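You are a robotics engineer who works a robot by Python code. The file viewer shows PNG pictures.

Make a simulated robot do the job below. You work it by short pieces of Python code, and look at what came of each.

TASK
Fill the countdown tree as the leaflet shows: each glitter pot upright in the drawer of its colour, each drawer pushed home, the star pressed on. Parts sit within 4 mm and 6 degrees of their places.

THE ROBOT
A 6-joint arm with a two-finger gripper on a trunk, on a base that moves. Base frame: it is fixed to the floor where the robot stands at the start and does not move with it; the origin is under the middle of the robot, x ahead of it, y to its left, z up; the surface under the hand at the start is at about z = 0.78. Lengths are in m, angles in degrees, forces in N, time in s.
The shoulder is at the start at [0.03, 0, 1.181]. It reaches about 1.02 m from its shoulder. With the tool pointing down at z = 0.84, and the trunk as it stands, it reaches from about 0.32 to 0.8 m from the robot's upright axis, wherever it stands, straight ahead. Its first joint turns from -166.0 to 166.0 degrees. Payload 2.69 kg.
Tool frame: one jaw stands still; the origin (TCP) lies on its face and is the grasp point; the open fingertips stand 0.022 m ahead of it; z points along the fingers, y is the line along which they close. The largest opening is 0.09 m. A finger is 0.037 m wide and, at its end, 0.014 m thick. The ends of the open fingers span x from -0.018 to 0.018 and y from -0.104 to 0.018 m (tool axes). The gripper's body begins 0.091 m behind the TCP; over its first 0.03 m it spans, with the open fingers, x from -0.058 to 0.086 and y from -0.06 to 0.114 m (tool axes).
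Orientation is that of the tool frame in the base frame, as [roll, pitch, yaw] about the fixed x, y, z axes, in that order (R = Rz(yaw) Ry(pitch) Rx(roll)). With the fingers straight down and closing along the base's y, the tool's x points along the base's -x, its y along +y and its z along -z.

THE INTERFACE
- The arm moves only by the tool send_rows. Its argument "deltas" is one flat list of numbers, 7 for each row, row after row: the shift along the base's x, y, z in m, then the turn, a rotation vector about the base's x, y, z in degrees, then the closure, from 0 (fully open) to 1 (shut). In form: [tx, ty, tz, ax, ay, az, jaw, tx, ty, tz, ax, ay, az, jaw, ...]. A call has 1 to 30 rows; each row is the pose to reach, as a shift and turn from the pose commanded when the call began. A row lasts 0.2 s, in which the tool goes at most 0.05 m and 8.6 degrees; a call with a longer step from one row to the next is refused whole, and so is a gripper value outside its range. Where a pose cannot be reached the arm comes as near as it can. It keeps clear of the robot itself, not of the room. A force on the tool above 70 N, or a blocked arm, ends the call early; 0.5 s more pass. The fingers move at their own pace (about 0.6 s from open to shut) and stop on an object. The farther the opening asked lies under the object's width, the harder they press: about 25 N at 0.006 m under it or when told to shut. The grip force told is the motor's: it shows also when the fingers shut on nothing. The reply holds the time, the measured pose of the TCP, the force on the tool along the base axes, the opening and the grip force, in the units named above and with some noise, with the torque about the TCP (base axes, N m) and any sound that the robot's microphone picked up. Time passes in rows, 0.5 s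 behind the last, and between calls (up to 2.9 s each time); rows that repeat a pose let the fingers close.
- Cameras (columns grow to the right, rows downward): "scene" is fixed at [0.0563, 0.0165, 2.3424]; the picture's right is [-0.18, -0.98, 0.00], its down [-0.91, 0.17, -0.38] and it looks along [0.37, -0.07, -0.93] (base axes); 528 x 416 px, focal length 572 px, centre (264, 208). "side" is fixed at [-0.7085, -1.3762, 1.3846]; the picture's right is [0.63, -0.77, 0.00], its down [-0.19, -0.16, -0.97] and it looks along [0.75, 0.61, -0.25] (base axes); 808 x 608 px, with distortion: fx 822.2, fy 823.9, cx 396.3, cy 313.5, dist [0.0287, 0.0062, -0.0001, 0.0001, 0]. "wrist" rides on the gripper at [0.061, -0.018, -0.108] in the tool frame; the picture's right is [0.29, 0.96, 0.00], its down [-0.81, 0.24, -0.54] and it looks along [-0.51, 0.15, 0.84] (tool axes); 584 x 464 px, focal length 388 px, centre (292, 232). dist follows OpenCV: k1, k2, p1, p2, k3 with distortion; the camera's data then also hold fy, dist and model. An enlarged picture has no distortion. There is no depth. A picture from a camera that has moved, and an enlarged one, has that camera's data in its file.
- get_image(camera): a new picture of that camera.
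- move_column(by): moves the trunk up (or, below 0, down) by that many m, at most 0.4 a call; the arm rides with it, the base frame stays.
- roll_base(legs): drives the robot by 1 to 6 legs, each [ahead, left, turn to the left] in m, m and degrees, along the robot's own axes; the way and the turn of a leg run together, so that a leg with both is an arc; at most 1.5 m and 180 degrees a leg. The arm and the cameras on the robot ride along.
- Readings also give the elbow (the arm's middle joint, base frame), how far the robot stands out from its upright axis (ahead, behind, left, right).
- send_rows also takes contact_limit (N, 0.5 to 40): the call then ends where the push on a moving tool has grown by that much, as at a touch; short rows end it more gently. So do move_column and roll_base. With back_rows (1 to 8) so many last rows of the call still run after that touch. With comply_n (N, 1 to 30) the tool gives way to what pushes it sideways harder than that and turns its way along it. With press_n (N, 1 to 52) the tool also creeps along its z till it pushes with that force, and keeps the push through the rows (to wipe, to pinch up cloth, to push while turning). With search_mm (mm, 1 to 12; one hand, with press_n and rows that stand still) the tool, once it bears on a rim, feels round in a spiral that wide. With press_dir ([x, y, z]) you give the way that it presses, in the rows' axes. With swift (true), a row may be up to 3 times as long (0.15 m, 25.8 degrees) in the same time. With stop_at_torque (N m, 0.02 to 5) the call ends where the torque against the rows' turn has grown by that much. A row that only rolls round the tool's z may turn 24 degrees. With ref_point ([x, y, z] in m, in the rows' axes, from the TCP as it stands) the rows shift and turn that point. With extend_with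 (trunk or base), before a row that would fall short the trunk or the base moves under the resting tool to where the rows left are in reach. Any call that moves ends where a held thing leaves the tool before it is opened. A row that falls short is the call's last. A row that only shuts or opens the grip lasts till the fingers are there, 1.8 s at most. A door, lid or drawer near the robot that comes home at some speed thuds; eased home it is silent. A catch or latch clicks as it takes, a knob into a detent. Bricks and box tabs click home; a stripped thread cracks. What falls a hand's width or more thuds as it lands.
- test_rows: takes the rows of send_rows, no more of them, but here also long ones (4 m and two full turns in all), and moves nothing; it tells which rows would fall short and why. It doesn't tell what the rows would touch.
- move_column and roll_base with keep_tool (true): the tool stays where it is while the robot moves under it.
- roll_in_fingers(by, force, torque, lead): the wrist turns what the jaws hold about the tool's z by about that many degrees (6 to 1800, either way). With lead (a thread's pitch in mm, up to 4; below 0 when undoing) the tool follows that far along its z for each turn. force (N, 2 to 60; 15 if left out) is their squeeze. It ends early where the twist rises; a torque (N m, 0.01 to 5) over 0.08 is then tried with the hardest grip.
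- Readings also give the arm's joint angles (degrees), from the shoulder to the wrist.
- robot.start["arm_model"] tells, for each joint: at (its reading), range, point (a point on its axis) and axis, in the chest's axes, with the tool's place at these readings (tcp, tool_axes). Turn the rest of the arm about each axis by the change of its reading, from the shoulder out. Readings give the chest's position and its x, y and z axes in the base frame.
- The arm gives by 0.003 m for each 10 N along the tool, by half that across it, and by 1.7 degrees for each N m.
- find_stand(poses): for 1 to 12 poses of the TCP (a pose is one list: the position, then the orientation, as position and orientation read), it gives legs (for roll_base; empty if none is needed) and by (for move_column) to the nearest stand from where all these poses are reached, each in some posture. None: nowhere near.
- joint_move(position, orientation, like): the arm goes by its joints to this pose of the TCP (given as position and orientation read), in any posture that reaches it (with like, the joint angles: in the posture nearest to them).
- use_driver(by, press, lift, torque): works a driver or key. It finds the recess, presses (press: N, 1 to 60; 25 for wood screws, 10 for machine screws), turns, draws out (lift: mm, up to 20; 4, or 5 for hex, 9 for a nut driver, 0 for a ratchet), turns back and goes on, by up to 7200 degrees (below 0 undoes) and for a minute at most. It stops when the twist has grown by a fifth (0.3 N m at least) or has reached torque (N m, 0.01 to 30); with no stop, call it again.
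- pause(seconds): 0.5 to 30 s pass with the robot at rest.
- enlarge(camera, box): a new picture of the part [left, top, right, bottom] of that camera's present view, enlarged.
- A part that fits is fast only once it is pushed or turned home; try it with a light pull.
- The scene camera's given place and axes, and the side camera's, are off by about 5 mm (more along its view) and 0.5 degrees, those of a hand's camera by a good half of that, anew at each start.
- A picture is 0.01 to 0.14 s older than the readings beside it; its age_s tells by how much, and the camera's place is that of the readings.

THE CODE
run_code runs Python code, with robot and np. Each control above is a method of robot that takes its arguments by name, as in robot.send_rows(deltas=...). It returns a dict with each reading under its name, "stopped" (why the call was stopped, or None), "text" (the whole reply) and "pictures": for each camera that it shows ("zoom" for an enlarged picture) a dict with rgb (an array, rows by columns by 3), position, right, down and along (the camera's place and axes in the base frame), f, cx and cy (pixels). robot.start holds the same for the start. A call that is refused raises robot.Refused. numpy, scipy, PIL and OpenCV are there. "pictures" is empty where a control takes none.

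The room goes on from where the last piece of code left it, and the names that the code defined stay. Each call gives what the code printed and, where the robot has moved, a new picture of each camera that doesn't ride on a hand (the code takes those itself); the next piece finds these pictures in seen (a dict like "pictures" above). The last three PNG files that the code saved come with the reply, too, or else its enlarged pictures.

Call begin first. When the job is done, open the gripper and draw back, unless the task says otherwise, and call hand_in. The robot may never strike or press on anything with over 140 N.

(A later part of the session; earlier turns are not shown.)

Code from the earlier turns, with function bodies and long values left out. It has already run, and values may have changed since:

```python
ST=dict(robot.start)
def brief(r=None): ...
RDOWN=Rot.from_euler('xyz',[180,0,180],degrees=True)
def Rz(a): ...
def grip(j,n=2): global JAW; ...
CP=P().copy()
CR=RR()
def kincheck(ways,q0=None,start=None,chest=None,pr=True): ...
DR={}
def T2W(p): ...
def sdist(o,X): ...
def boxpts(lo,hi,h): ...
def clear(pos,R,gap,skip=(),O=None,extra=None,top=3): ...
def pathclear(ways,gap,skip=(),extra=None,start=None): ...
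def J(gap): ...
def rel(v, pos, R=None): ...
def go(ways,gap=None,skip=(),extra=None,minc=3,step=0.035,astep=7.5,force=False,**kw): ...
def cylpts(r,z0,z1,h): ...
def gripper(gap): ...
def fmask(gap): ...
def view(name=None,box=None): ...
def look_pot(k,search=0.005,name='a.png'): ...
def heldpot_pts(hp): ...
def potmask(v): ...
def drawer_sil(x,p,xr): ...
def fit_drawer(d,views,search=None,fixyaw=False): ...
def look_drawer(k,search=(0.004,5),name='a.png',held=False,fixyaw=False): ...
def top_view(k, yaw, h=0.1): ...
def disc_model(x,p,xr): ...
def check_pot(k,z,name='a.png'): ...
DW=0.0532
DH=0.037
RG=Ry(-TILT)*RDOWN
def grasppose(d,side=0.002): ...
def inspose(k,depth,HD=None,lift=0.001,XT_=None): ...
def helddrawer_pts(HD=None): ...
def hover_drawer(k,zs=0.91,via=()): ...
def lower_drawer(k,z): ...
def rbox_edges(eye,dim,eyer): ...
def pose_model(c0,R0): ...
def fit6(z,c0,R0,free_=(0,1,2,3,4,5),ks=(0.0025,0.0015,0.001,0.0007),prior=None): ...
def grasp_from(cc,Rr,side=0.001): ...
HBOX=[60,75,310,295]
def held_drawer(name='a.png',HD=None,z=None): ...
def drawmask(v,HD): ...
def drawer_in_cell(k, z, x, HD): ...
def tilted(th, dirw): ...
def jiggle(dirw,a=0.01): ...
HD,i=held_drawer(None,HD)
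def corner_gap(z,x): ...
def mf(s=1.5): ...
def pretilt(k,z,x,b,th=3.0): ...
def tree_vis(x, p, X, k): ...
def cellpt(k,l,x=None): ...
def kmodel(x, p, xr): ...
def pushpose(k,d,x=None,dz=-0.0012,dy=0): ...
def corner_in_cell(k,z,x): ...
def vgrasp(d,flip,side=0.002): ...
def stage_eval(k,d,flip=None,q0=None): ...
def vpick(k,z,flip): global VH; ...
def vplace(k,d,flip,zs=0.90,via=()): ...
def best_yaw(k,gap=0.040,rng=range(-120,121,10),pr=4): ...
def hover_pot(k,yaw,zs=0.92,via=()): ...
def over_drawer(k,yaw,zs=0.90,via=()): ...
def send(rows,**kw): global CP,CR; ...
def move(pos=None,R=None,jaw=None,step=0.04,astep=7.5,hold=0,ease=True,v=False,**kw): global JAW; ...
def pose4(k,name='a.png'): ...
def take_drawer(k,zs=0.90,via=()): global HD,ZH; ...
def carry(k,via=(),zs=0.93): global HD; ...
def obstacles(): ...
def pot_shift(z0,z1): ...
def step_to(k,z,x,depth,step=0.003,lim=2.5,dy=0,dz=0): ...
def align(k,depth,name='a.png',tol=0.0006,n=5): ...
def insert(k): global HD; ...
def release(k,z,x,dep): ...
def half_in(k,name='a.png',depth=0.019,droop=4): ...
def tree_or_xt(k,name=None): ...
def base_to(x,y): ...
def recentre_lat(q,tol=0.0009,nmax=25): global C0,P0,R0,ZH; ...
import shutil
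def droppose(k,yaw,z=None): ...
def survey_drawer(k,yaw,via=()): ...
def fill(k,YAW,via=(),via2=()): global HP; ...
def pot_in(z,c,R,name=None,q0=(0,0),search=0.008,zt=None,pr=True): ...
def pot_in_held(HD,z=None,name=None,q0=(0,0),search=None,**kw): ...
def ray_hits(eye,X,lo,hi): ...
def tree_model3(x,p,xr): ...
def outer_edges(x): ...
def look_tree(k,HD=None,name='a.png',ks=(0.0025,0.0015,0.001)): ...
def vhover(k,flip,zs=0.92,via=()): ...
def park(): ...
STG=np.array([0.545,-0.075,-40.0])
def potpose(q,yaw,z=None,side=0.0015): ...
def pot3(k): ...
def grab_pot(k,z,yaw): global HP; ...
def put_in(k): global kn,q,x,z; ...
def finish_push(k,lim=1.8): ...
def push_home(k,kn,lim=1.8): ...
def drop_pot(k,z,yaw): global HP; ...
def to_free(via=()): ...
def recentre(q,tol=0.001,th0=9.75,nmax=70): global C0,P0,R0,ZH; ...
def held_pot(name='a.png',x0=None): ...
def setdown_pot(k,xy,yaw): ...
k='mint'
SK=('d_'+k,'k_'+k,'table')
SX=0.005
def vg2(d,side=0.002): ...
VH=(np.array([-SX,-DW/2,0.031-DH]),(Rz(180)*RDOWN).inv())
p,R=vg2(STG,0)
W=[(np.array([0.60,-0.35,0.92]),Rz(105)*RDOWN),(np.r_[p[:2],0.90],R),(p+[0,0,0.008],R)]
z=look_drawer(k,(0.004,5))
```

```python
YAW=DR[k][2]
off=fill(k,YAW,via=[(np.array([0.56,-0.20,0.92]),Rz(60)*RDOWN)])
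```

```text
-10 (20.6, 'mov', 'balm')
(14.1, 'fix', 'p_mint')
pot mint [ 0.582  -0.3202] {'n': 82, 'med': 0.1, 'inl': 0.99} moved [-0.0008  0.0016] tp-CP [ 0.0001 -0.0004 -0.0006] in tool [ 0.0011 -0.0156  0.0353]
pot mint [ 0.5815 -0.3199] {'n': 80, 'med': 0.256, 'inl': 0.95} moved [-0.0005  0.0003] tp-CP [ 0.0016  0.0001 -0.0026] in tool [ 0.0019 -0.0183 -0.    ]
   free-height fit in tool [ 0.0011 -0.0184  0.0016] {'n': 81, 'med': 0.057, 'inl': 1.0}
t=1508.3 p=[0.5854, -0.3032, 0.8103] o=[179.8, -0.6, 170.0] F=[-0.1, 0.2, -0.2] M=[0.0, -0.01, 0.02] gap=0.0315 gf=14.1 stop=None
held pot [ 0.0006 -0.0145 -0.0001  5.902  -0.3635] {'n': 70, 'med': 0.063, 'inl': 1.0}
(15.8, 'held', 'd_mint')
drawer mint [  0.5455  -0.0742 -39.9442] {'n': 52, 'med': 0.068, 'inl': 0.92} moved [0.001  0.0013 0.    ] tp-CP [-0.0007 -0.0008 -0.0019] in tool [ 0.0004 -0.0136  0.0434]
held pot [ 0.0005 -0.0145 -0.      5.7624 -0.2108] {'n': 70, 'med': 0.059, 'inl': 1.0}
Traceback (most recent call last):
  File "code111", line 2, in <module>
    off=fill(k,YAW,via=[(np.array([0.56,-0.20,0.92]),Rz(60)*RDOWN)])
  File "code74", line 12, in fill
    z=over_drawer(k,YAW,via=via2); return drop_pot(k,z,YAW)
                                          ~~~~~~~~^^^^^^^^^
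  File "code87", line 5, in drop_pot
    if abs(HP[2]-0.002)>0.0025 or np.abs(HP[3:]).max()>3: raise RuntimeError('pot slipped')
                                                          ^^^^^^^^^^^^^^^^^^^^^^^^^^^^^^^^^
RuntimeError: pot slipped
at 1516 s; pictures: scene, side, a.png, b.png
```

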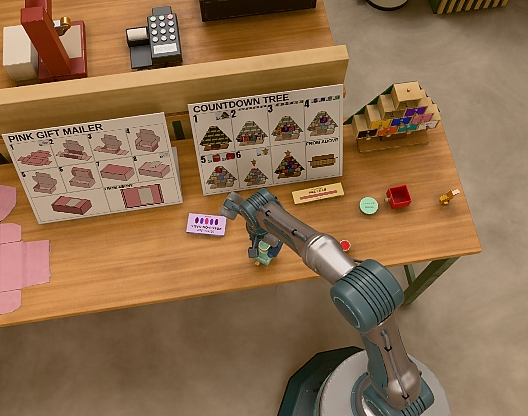

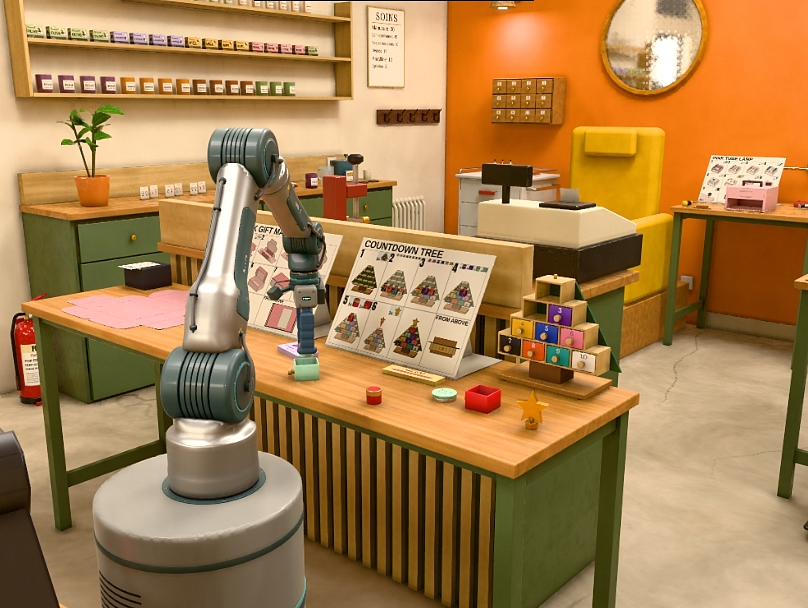

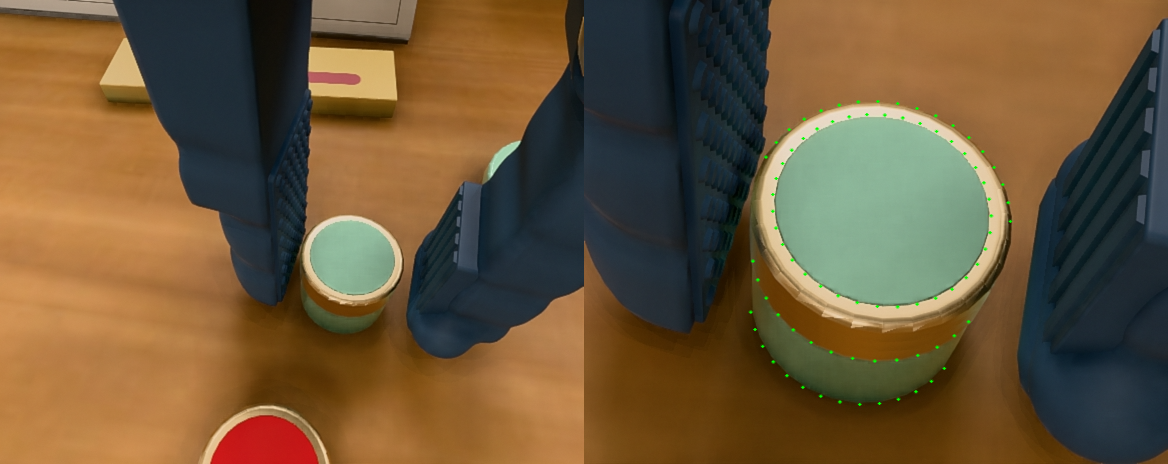

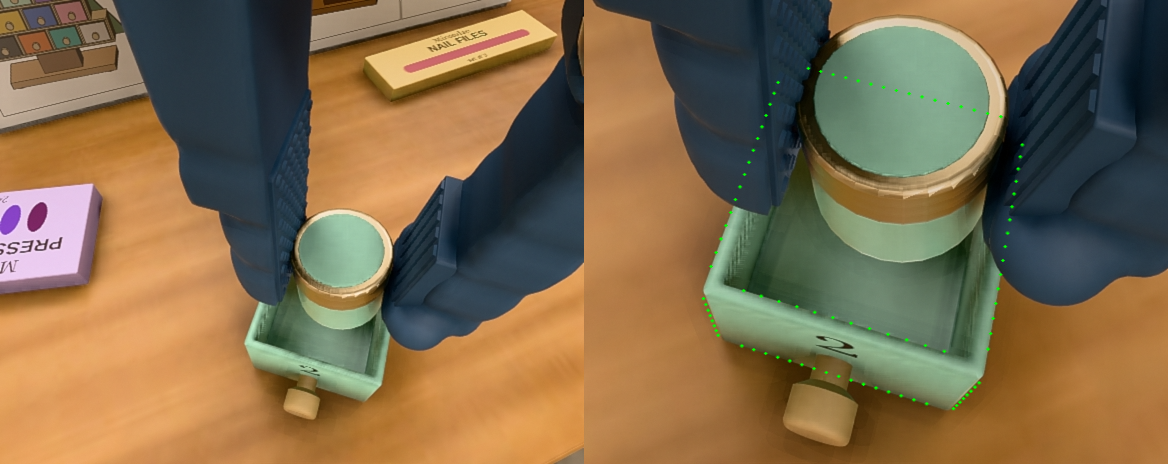

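```python
z=setdown_pot(k,[0.55,-0.19],YAW); HP=grab_pot(k,z,YAW)
if np.abs(HP[3:]).max()<3:
    z=over_drawer(k,YAW); off=drop_pot(k,z,YAW)
```

```text
(5.0, 'held', 'table')
STOP: stopped in row 6: the force on the tool changed by as much a
t=1522.3 p=[0.561, -0.178, 0.8108] o=[-179.9, 0.0, 140.1] F=[0.6, -0.6, 1.0] M=[0.03, -0.04, 0.01] gap=0.0315 gf=13.9 stop=stopped in row 6: the force on the tool changed by as much as was asked; the commanded pose now lies on the row's line, as far along as the tool got
pot mint [ 0.5482 -0.1901] {'n': 82, 'med': 0.132, 'inl': 0.99} moved [-0.0018 -0.0001] tp-CP [-0.      0.0004 -0.0012] in tool [ 0.001  -0.019   0.0289]
pot mint [ 0.5491 -0.1914] {'n': 81, 'med': 0.068, 'inl': 1.0} moved [ 0.0009 -0.0012] tp-CP [ 0.0011 -0.      0.001 ] in tool [-0.0003 -0.0185  0.0041]
   free-height fit in tool [-0.0002 -0.0185  0.0037] {'n': 81, 'med': 0.064, 'inl': 1.0}
pot mint [ 0.5485 -0.1911] {'n': 76, 'med': 0.074, 'inl': 1.0} moved [-0.0006  0.0002] tp-CP [ 0.0007 -0.0001 -0.    ] in tool [ 0.0002 -0.0167  0.0012]
   free-height fit in tool [ 0.0001 -0.0167  0.0014] {'n': 76, 'med': 0.08, 'inl': 1.0}
t=1532.8 p=[0.5594, -0.1791, 0.8111] o=[179.9, 0.0, 140.1] F=[-0.1, -0.5, 0.6] M=[0.03, 0.0, 0.04] gap=0.0314 gf=11.8 stop=None
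held pot [ 0.0002 -0.0154  0.0016  0.3682 -0.0865] {'n': 70, 'med': 0.063, 'inl': 1.0}
(14.1, 'held', 'd_mint')
drawer mint [  0.5458  -0.0744 -39.9442] {'n': 52, 'med': 0.074, 'inl': 0.92} moved [ 0.0003 -0.0002  0.    ] tp-CP [ 0.0014  0.0004 -0.0005] in tool [ 0.0006 -0.0182  0.0449]
held pot [ 0.0003 -0.0154  0.0015  0.3282 -0.0655] {'n': 70, 'med': 0.054, 'inl': 1.0}
drawer mint [  0.5455  -0.0748 -39.9442] {'n': 47, 'med': 0.286, 'inl': 0.74} moved [-0.0003 -0.0004  0.    ] tp-CP [ 0.0008 -0.0011 -0.0003] in tool [ 0.0006 -0.0161  0.0236]
t=1541.9 p=[0.5567, -0.062, 0.8413] o=[179.6, -0.3, 140.1] F=[-0.4, 0.1, -0.5] M=[-0.01, 0.01, 0.0] gap=0.0344 gf=0.2 stop=None
drawer mint [  0.5462  -0.074  -40.0499] {'n': 64, 'med': 0.107, 'inl': 1.0} moved [ 0.0008  0.0008 -0.1057] tp-CP [ 0.0005 -0.0004 -0.0005] in tool [ 0.0154 -0.0331  0.0646]
pot in drawer mint offset mm [-1.2 -2.1] {'n': 72, 'med': 0.087, 'inl': 0.89}
at 1545 s; pictures: scene, side, b.png, a.png
```

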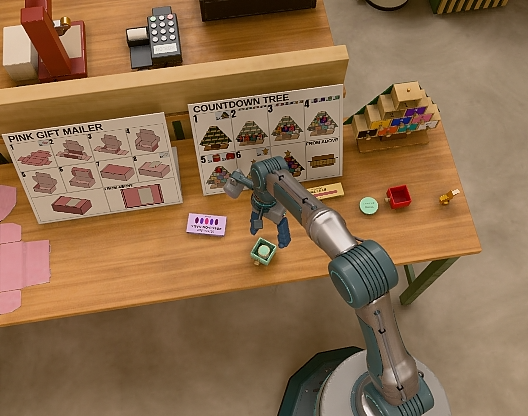

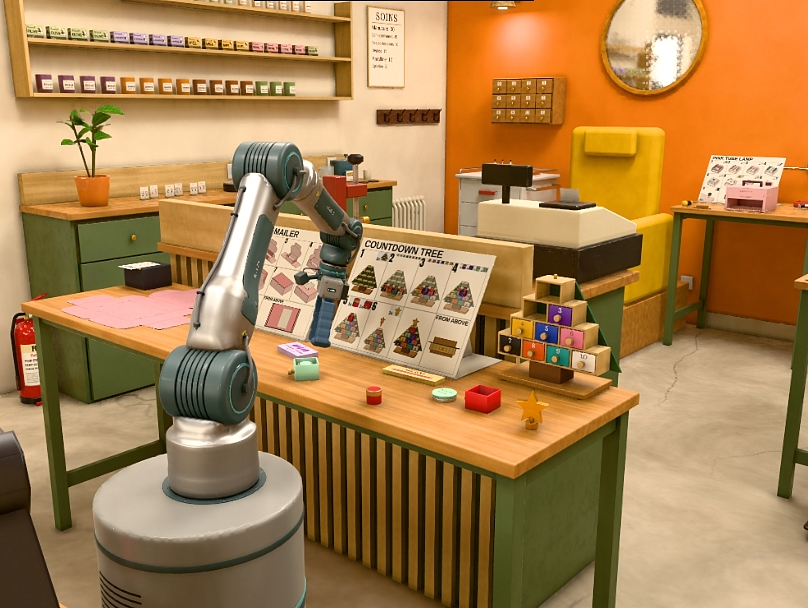

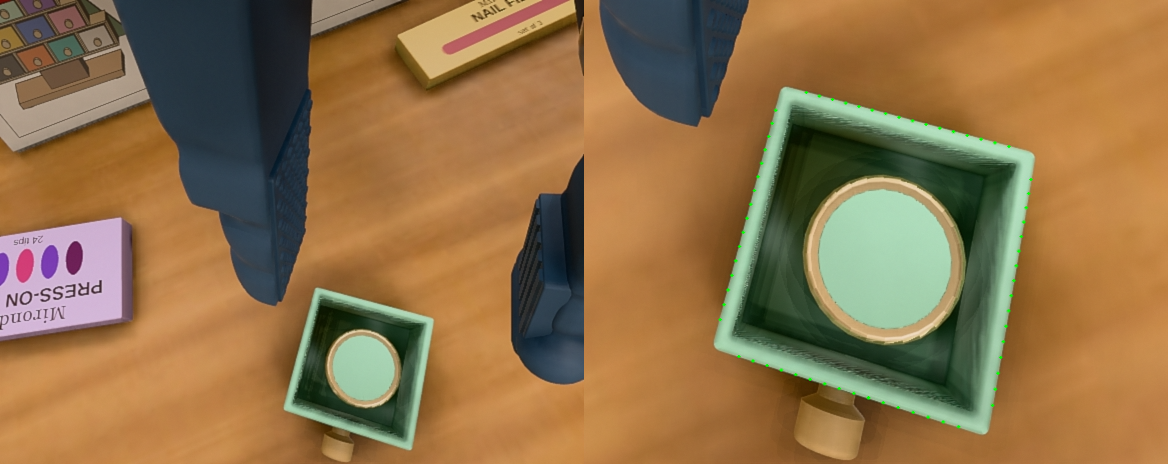

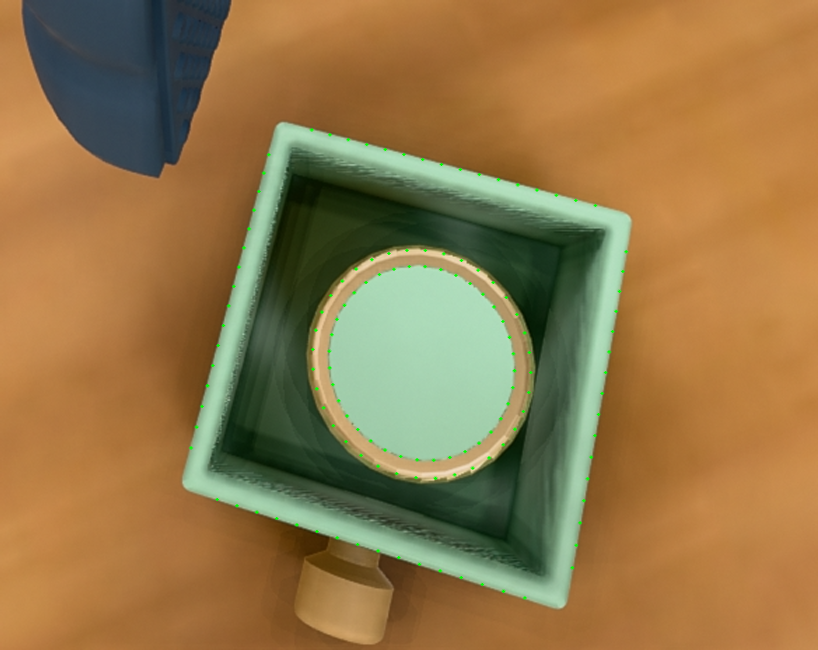

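```python
q=take_drawer(k); q=pot_in_held(HD,z=ZH,q0=off,name='c.png')
to_free(via=[(np.array([0.66,-0.30,0.96]),Rz(-12)*RG)])
q=pot_in_held(HD,q0=q)
if np.linalg.norm(q)>0.0012: q=recentre(q)
```

```text
(8.3, 'fix', 'd_mint')
drawer mint shift [-0.   0.7  0.2] 0.13 {'n': 109, 'med': 0.085, 'inl': 1.0} tool vs grasp mm [ 1.4  3.3 41.8] [ 0.07 -0.07 -0.03]
[(68.3, 'fix', 'presson'), (86.7, 'hous', 'presson')]
drawer mint shift [-0.   0.7 -0.5] -0.2 {'n': 86, 'med': 0.074, 'inl': 1.0} tool vs grasp mm [-0.4  1.1  1.2] [ 0.12 -0.1   0.21]
t=1557.0 p=[0.5451, -0.0369, 0.8124] o=[179.8, 29.8, 139.9] F=[-0.1, -0.1, 0.2] M=[-0.01, -0.04, -0.01] gap=0.0535 gf=24.2 stop=None
held drawer: off nominal mm [-0.24  0.47 -0.24] deg [-0.4   0.08 -1.46] {'n': 65, 'med': 0.058, 'inl': 1.0}
  pot offset (back,left) mm [-0.77 -2.73] r 13.11 n 72 inl 1.00
  pot offset (back,left) mm [-0.77 -2.73] r 13.11 n 72 inl 1.00
   kin [ 0.545 -0.036  0.94 ] [-44.  18.   0. 103. -35.  60. 102.] min j6 50 margin 38 err 0.0000 
   kin [ 0.66 -0.3   0.96] [ -4.  11.   0. 111. -16.  31.  28.] min j6 31 margin 34 err 0.0000 
   kin [ 0.7  -0.57  0.95] [ 28.  24.   0.  93.  23.  38. -43.] min j6 29 margin 36 err 0.0000 
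(29.8, 'held', 'table')
  pot offset (back,left) mm [-0.86 -2.75] r 13.09 n 72 inl 1.00
(-0.8,-2.5) (-0.7,-2.3) (-0.5,-1.8) (-0.4,-1.6) (-0.4,-1.4) (-0.3,-1.2) (-0.3,-1.1) (1.6,3.9) (1.3,3.2) (1.3,3.1) (-0.4,-1.2) (-0.4,-1.2) (-0.4,-1.1) (-0.3,-0.8) th 10.25 amp 0.014
  pot offset (back,left) mm [-0.29 -0.8 ] r 13.06 n 72 inl 1.00
at 1609 s; pictures: scene, side, b.png, a.png, c.png
```

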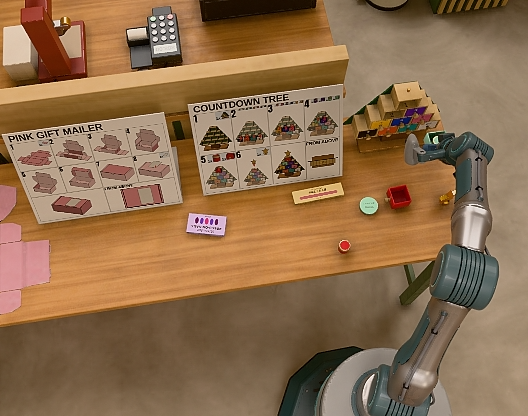

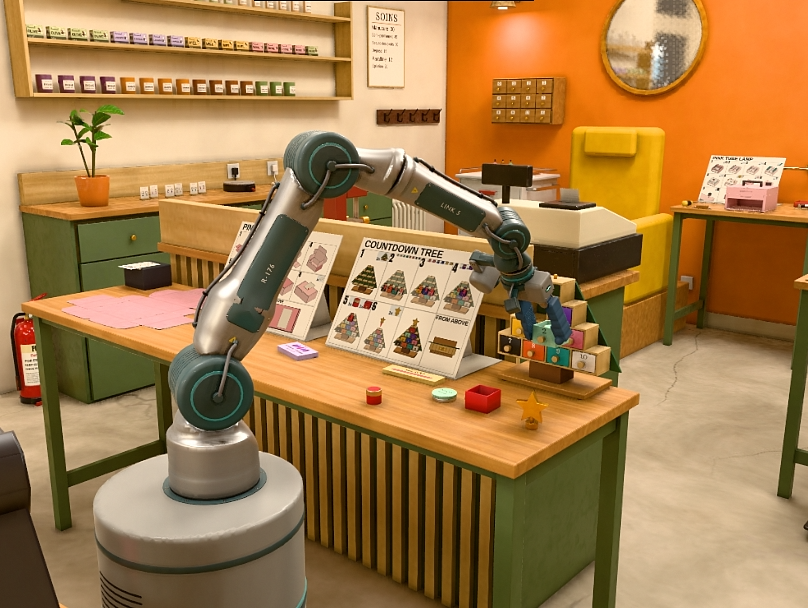

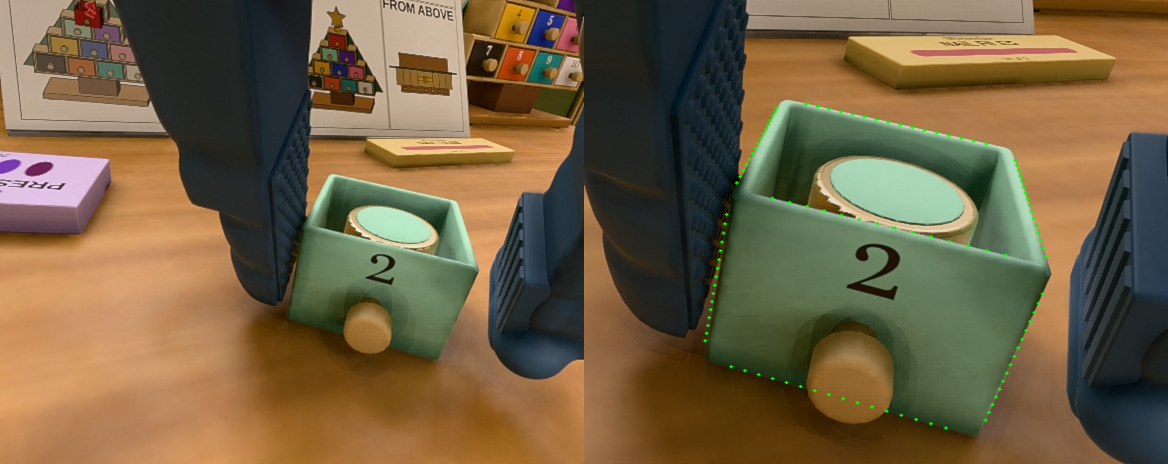

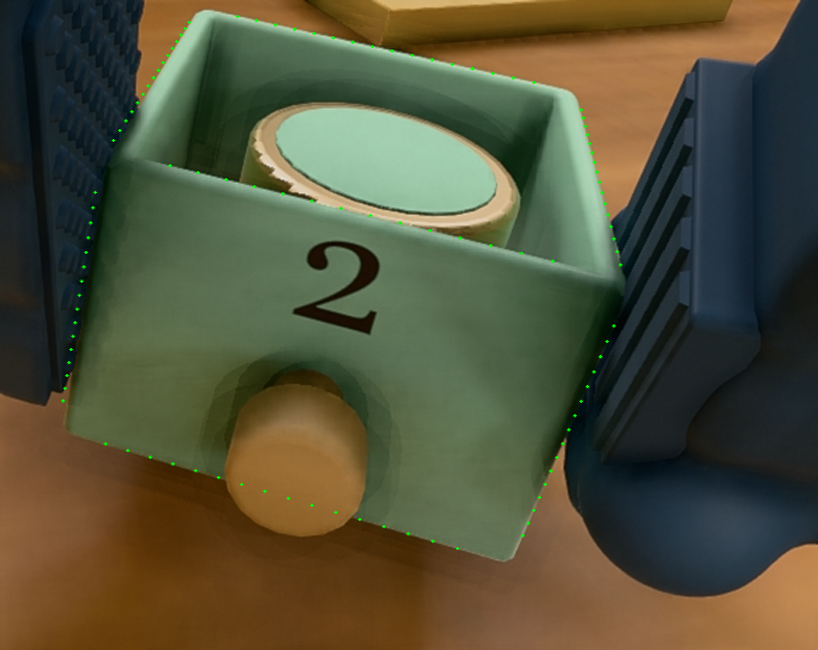

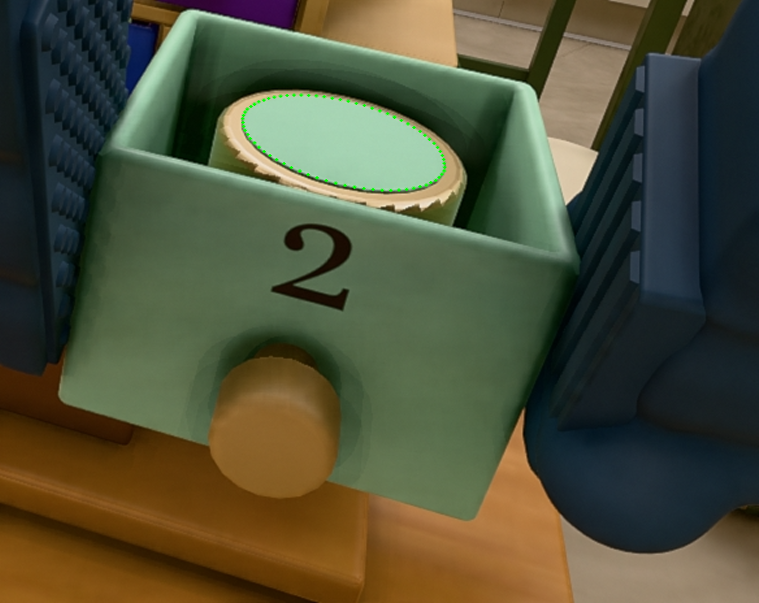

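```python
HDa=HD
ZH=view(box=HBOX); HDb,i=held_drawer(z=ZH)
print((HDb[0]-HDa[0])*1000,(HDa[1].inv()*HDb[1]).as_rotvec(degrees=True))
```

```text
held drawer: off nominal mm [-0.2   0.45 -0.36] deg [-0.43  0.11 -1.37] {'n': 65, 'med': 0.056, 'inl': 1.0}
[ 0.0219 -0.013   0.1223] [-0.0329  0.0288  0.0913]
at 1609 s; pictures: a.png
```

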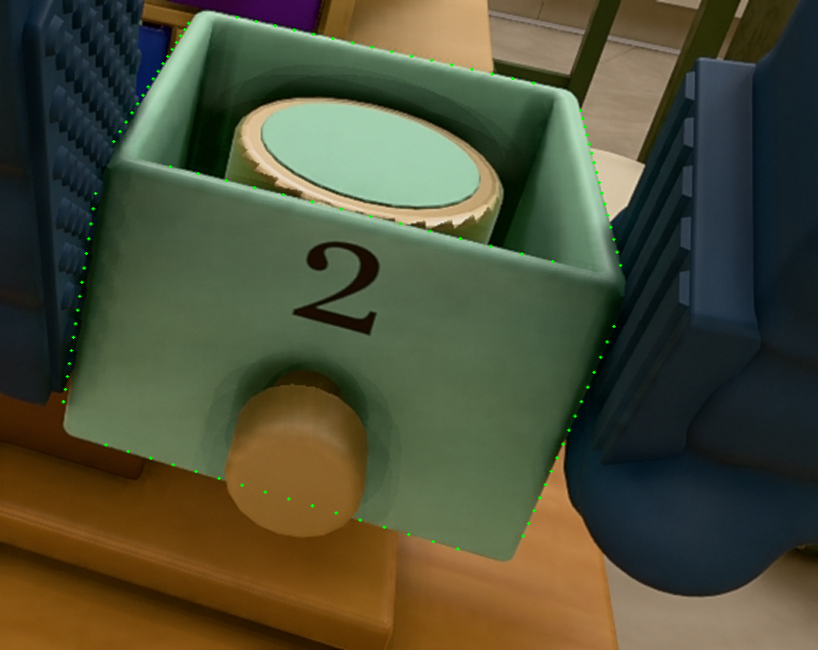

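```python
q=carry(k)
assert np.linalg.norm(q)<0.0018
z,x,dep=insert(k)
z,x,kn,q=release(k,z,x,dep); shutil.copy('a.png','c.png')
assert np.linalg.norm(q)<0.0025
push_home(k,kn,lim=1.6)
```

```text
kin [ 0.7   -0.57   0.982] [ 28.  23.   0.  90.  21.  42. -40.] min j6 40 margin 55 err 0.0000 
   kin [ 0.73  -0.472  0.982] [ 17.  21.   0.  92.  14.  39. -26.] min j6 39 margin 55 err 0.0000 
(40.8, 'held', 'tk21')
  pot offset (back,left) mm [-0.31 -0.8 ] r 13.05 n 72 inl 1.00
(6.0, 'held', 'tree2')
  pot shift since the grasp mm [0. 0.] score 0.98
tree vs XT mm [-0.8  0.2  0. ] yaw 0.16 {'n': 113, 'med': 0.097, 'inl': 1.0} tp-CP [ 0.3 -0.7  0.1]
  back face in cell mm [-4.88 -0.95  0.89] deg [ 0.27  0.05 -0.24]
tree vs XT mm [-1.2 -0.4 -0.6] yaw 0.06 {'n': 118, 'med': 0.045, 'inl': 1.0} tp-CP [-0.3 -1.8 -0.9]
  back face in cell mm [-4.18 -0.21  0.65] deg [ 0.14  0.14 -0.15]
STOP: stopped in row 10: the force on the tool changed by as much 
tree vs XT mm [ 3.9  0.4 -1.6] yaw 0.10 {'n': 115, 'med': 0.263, 'inl': 0.82} tp-CP [-1.3  0.9 -1. ]
  back face in cell mm [1.14 0.71 1.08] deg [ 0.17 -0.09 -0.27]
  mean force [0.81, -1.39, 0.25]
  retry with -0.0005 0.000375
tree vs XT mm [ 0.7 -0.8  0.7] yaw 0.03 {'n': 122, 'med': 0.062, 'inl': 1.0} tp-CP [ 1.1 -0.2  1. ]
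  back face in cell mm [3.65 0.82 0.71] deg [ 0.05  0.07 -0.36]
tree vs XT mm [ 5.4  0.4 -0.6] yaw 0.06 {'n': 114, 'med': 0.242, 'inl': 0.73} tp-CP [0.5 1.8 0.5]
  back face in cell mm [2.65 0.61 2.01] deg [ 0.26  0.08 -0.27]
  mean force [-0.2, -0.6, -0.42]
  retry with -0.0008026100267010433 0.000415
tree vs XT mm [-0.   0.1 -0.1] yaw 0.11 {'n': 116, 'med': 0.075, 'inl': 1.0} tp-CP [1.6 1.1 0.5]
  back face in cell mm [6.33 0.53 1.57] deg [ 0.24  0.1  -0.18]
tree vs XT mm [7. 1. 0.] yaw 0.13 {'n': 117, 'med': 0.231, 'inl': 0.93} tp-CP [2.3 2.6 0.5]
  back face in cell mm [ 1.68 -0.18  1.47] deg [ 0.08 -0.05 -0.25]
  mean force [-0.21, -0.09, -0.49]
  retry with -0.0008503273681181575 0.00042
tree vs XT mm [ 5.7  0.9 -0.3] yaw 0.08 {'n': 117, 'med': 0.193, 'inl': 0.85} tp-CP [0.9 1.8 0.9]
  back face in cell mm [-1.32 -0.51  2.07] deg [0.17 0.05 0.17]
tree vs XT mm [ 4.2  0.1 -0.5] yaw 0.17 {'n': 114, 'med': 0.305, 'inl': 0.91} tp-CP [-0.5  1.5  1.2]
  back face in cell mm [ 8.11 -0.17  1.64] deg [ 0.3   0.21 -0.07]
  mean force [-0.43, 2.46, -0.1]
  finger corner to face mm -15.9
  final depth 21.5 [(2.5, 'fix', 'tree2'), (5.5, 'mov', 'tree2'), (6.2, 'mov', 'tk21')]
STOP: stopped in row 10: the force on the tool changed by as much 
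tree vs XT mm [ 4.7  0.7 -1.1] yaw 0.09 {'n': 111, 'med': 0.252, 'inl': 0.9} tp-CP [-0.1 -0.  -0. ]
  back face in cell mm [19.74 -0.06  1.37] deg [0.07 0.07 0.13]
  finger corner to face mm -4.4
  mean force [0.91, 1.15, 1.14]
STOP: stopped in row 5: the force on the tool changed by as much a
(37.3, 'fix', 'tree2')
tree vs XT mm [ 0.8  0.4 -0.2] yaw -0.08 {'n': 138, 'med': 0.081, 'inl': 0.9} tp-CP [ 1.6 -0.1 -0.6]
  half in: knob face mm [-50.2  -2.8  -2.1] deg [-0.2 -4.7  3. ] {'n': 56, 'med': 0.131, 'inl': 0.89}
  pot offset mm [ 4.  -0.1] {'n': 41, 'med': 0.178, 'inl': 0.95}
Traceback (most recent call last):
  File "code115", line 5, in <module>
    assert np.linalg.norm(q)<0.0025
           ^^^^^^^^^^^^^^^^^^^^^^^^
AssertionError
at 1649 s; pictures: scene, side, b.png, a.png, c.png
```

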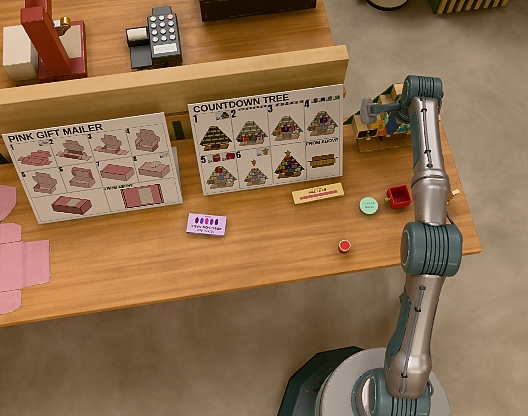

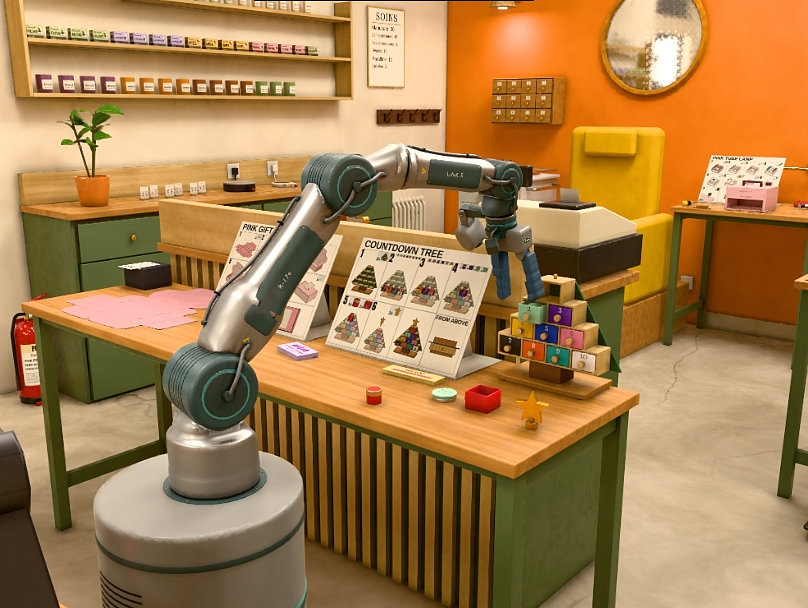

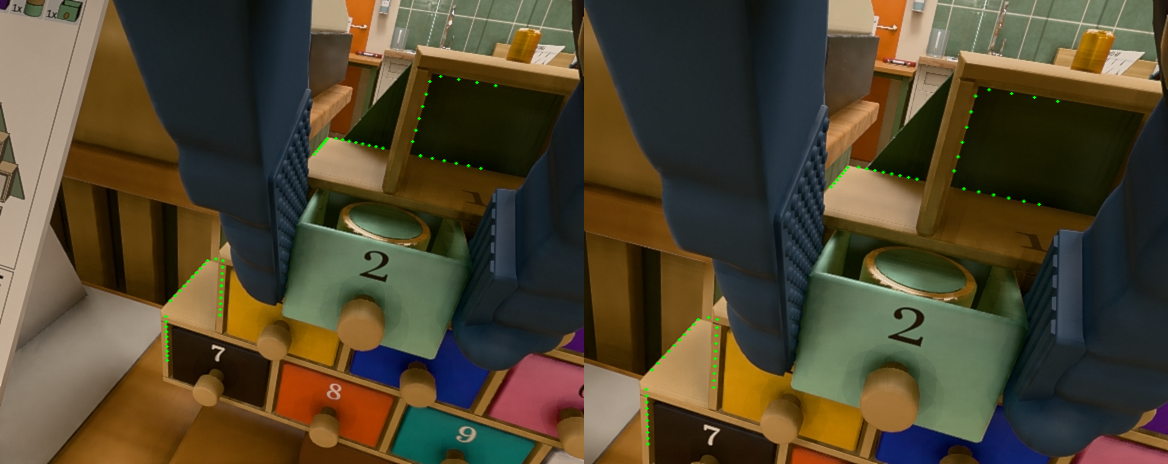

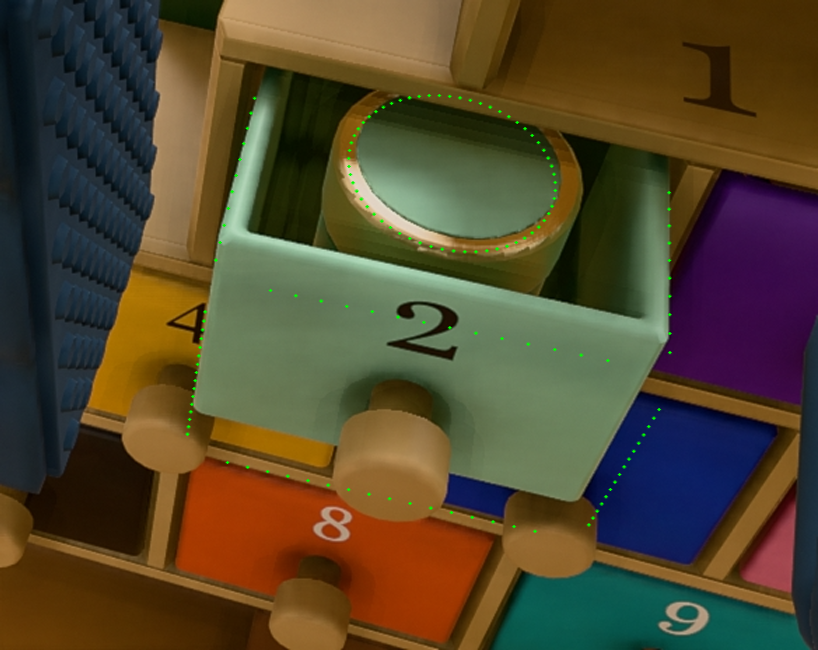

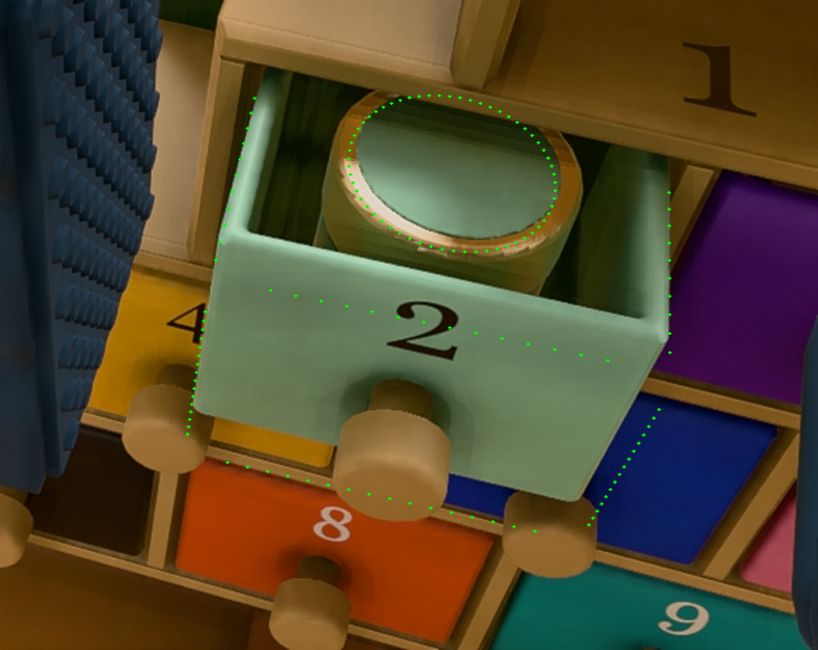

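```python
z,x,kn,q=half_in(k,depth=0.024,droop=3)
```

```text
tree vs XT mm [ 0.8  0.3 -0.3] yaw -0.07 {'n': 136, 'med': 0.073, 'inl': 0.91} tp-CP [ 1.6 -0.2 -0.6]
  half in: knob face mm [-43.7  -1.6  -0.7] deg [-0.  -2.6  1.6] {'n': 80, 'med': 0.044, 'inl': 0.99}
  pot offset mm [-0.7 -0.7] {'n': 54, 'med': 0.044, 'inl': 1.0}
at 1650 s; pictures: scene, side, a.png
```

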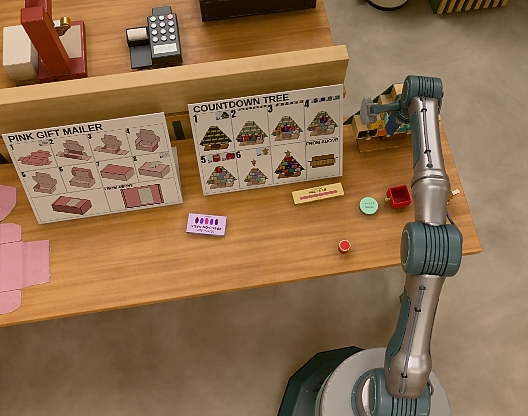

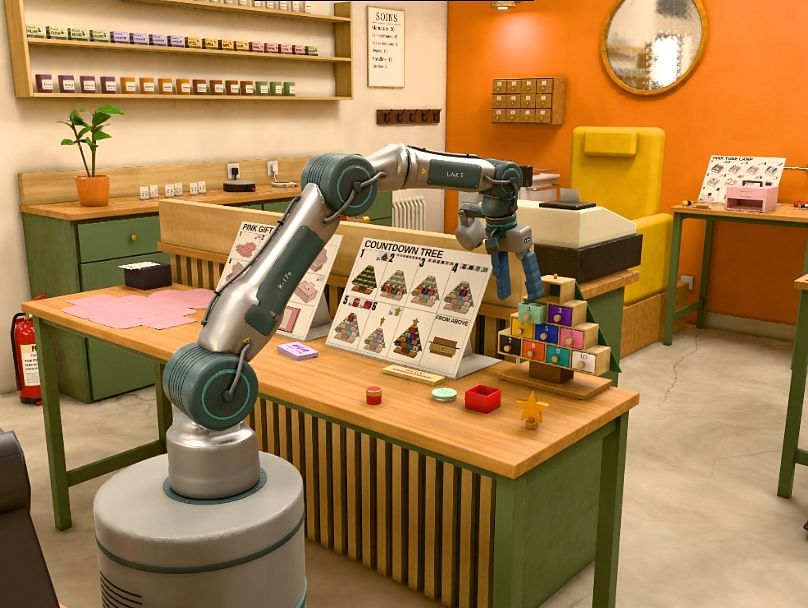

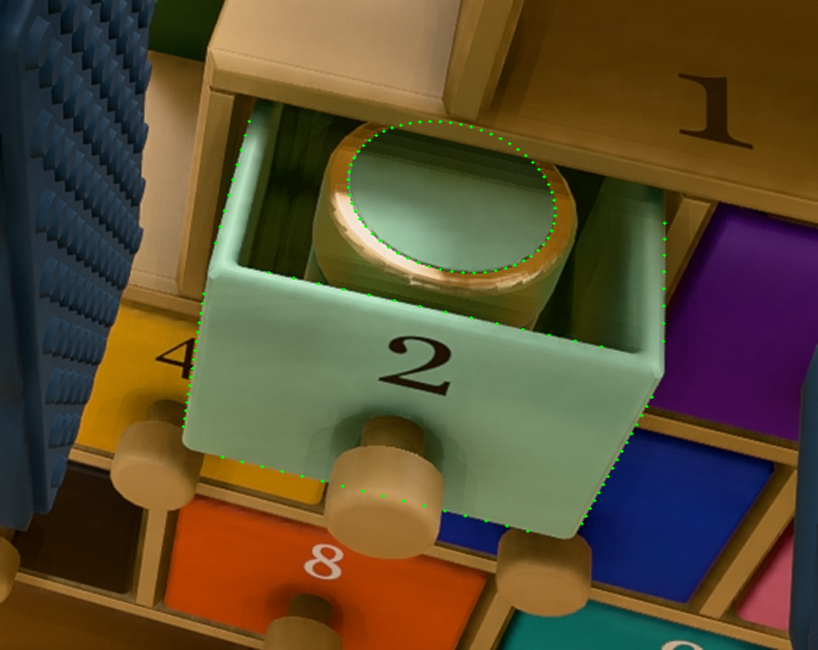

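```python
push_home(k,kn,lim=1.6)
```

```text
(40.4, 'fix', 'tk20')
tree vs XT mm [-0.2  0.9  1. ] yaw 0.09 {'n': 126, 'med': 0.09, 'inl': 1.0} tp-CP [-1.3 -0.8  1.1]
  corner vs knob axis mm [-56.7  -1.5  -3.8]
tree vs XT mm [0.3 0.3 1.1] yaw -0.05 {'n': 136, 'med': 0.076, 'inl': 0.99} tp-CP [-0.3 -0.8  1.2]
  corner vs knob axis mm [-27.3   0.5   1.5]
tree vs XT mm [2.1 1.  0.1] yaw -1.44 {'n': 101, 'med': 0.171, 'inl': 0.75} tp-CP [ 0.1 -0.2  0.1]
  (using XT)
  corner vs knob axis mm [-17.3   1.1   0.9]
STOP: stopped in row 11: the force on the tool changed by as much 
t=1664.5 p=[0.789, -0.5029, 0.9557] o=[180.0, 30.0, 178.5] F=[-0.9, 0.8, 0.0] M=[0.01, -0.01, 0.01] gap=0.0139 gf=0.1 stop=stopped in row 11: the force on the tool changed by as much as was asked; the commanded pose now lies on the row's line, as far along as the tool got
tree vs XT mm [4.8 2.1 0.2] yaw -0.32 {'n': 104, 'med': 0.063, 'inl': 0.98} tp-CP [ 0.   0.3 -0.2]
  (using XT)
  corner vs knob axis mm [-13.7   1.7   1.8]
  mean force [-0.78, 0.07, 0.2]
tree vs XT mm [-0.5 -0.4  0.2] yaw 0.03 {'n': 157, 'med': 0.089, 'inl': 1.0} tp-CP [-0.7 -1.2 -1.4]
felt the back: True
at 1671 s; pictures: scene, side, a.png
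```

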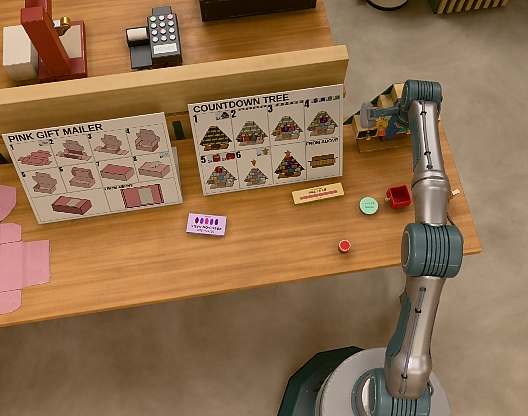

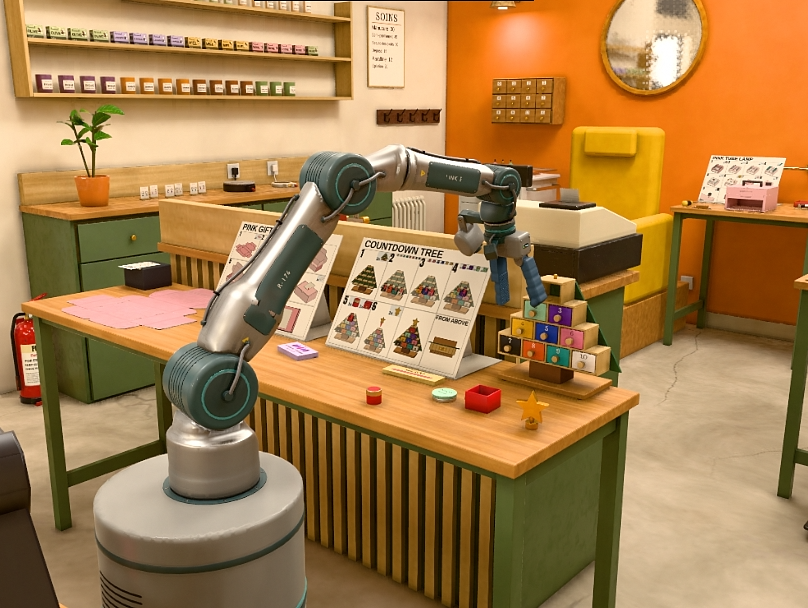

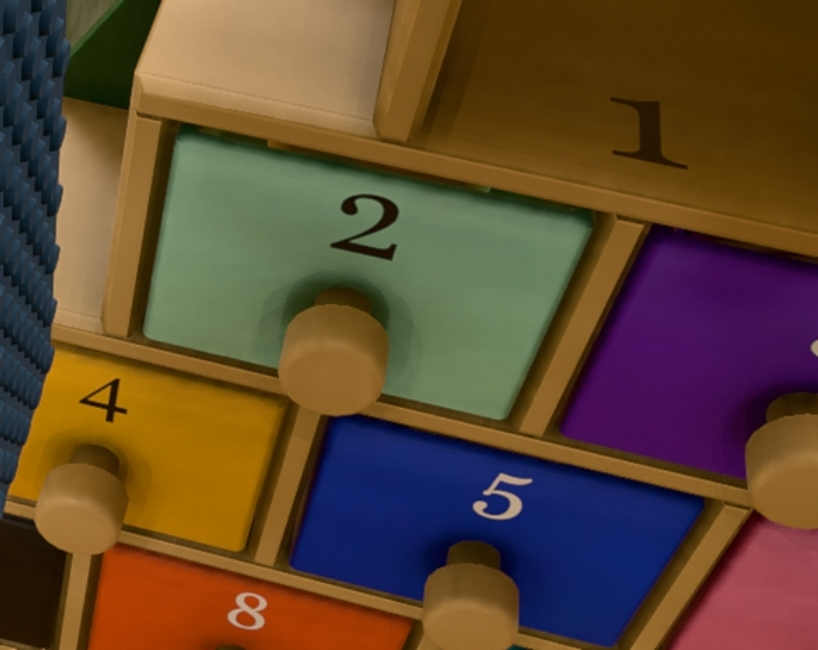

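```python
k='red'
for flip in (False,True):
    p,R=vgrasp(DR[k],flip)
    for h in (0,0.045,0.11):
        print(flip,h,clear(p+[0,0,h],R,0.064,skip=('d_'+k,'k_'+k,'table'),top=3))
    kincheck([(np.array([0.66,-0.5,0.99]),R),(np.r_[p[:2],0.92],R),(p,R)])
print(stage_eval(k,DR[k]))
```

```text
False 0 [(26.0, 'hous', 'tk11'), (26.1, 'hous', 'tk21'), (28.2, 'hous', 'tk20')]
False 0.045 [(26.1, 'hous', 'tk21'), (28.2, 'hous', 'tk20'), (40.5, 'hous', 'tree2')]
False 0.11 [(40.5, 'hous', 'tree3'), (49.8, 'hous', 'tree2'), (57.9, 'hous', 'tk21')]
   kin [ 0.66 -0.5   0.99] [18. 28.  0. 75. -0. 77. 69.] min j6 69 margin 38 err 0.0000 
   kin [ 0.668 -0.494  0.92 ] [18. 31.  0. 81. -0. 68. 70.] min j6 68 margin 40 err 0.0000 
   kin [ 0.668 -0.494  0.811] [18. 37.  0. 88. -0. 54. 70.] min j6 54 margin 49 err 0.0000 
True 0 [(41.2, 'cam', 'star'), (52.0, 'fix', 'balm'), (60.2, 'mov', 'balm')]
True 0.045 [(63.8, 'fix', 'balm'), (76.0, 'fix', 'star'), (78.5, 'mov', 'balm')]
True 0.11 [(84.6, 'fix', 'star'), (111.0, 'mov', 'tk20'), (111.3, 'mov', 'tk11')]
   kin [ 0.66 -0.5   0.99] [  18.   28.    0.   75.   -0.   77. -111.] min j6 70 margin 38 err 0.0000 
   kin [ 0.611 -0.496  0.92 ] [  20.   24.    0.   93.   -0.   63. -112.] min j6 63 margin 41 err 0.0000 
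   kin [ 0.611 -0.496  0.811] [  20.   31.    0.  100.   -0.   49. -112.] min j6 49 margin 47 err 0.0000 
((9.4, 'hous', 'leaflet'), (99,), array([  4.,  36.,   0.,  97., -40.,  51., 110.]), 1.9697316551017503e-08)
at 1671 s; pictures: none, as the robot has not moved
```

```python
p,R=vgrasp(DR[k],True)
print(go([(np.array([0.67,-0.49,1.0]),CR),(np.array([0.62,-0.50,0.97]),R)],gap=0.064,step=0.03))
z=vhover(k,True); vpick(k,z,True)
z=vplace(k,STG,True,via=[(np.array([0.58,-0.30,0.91]),Rz(115)*RDOWN)])
```

```text
(61.9, 'fix', 'tk20')
(17.1, 'fix', 'd_red')
drawer red [  0.6383  -0.4953 -87.8318] {'n': 92, 'med': 0.08, 'inl': 1.0} moved [-0.0016 -0.0005 -0.3326] tp-CP [-0.0016 -0.0016  0.0005] in tool [-0.0012 -0.0285  0.0396]
[(41.0, 'cam', 'star'), (52.7, 'fix', 'balm')]
drawer red [  0.639   -0.4947 -87.8932] {'n': 77, 'med': 0.073, 'inl': 1.0} moved [ 0.0008  0.0005 -0.0614] tp-CP [-0.0005 -0.0012 -0.0006] in tool [-0.0002 -0.0283 -0.007 ]
t=1685.4 p=[0.6099, -0.4964, 0.8111] o=[179.8, 0.0, -88.2] F=[0.6, -0.2, 1.3] M=[-0.06, -0.05, -0.05] gap=0.0534 gf=23.6 stop=None
(8.0, 'held', 'table')
STOP: stopped in row 8: the force on the tool changed by as much a
t=1697.8 p=[0.5257, -0.0962, 0.8102] o=[-180.0, 0.1, -40.4] F=[1.2, -0.6, 1.5] M=[-0.01, -0.05, 0.06] gap=0.0534 gf=23.7 stop=stopped in row 8: the force on the tool changed by as much as was asked; the commanded pose now lies on the row's line, as far along as the tool got
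drawer red [  0.5445  -0.0756 -40.3281] {'n': 92, 'med': 0.124, 'inl': 1.0} moved [-0.0005 -0.0006 -0.3281] tp-CP [-0.0013  0.0006 -0.0021] in tool [ 0.0011 -0.0298  0.0406]
at 1703 s; pictures: scene, side, b.png, a.png
```

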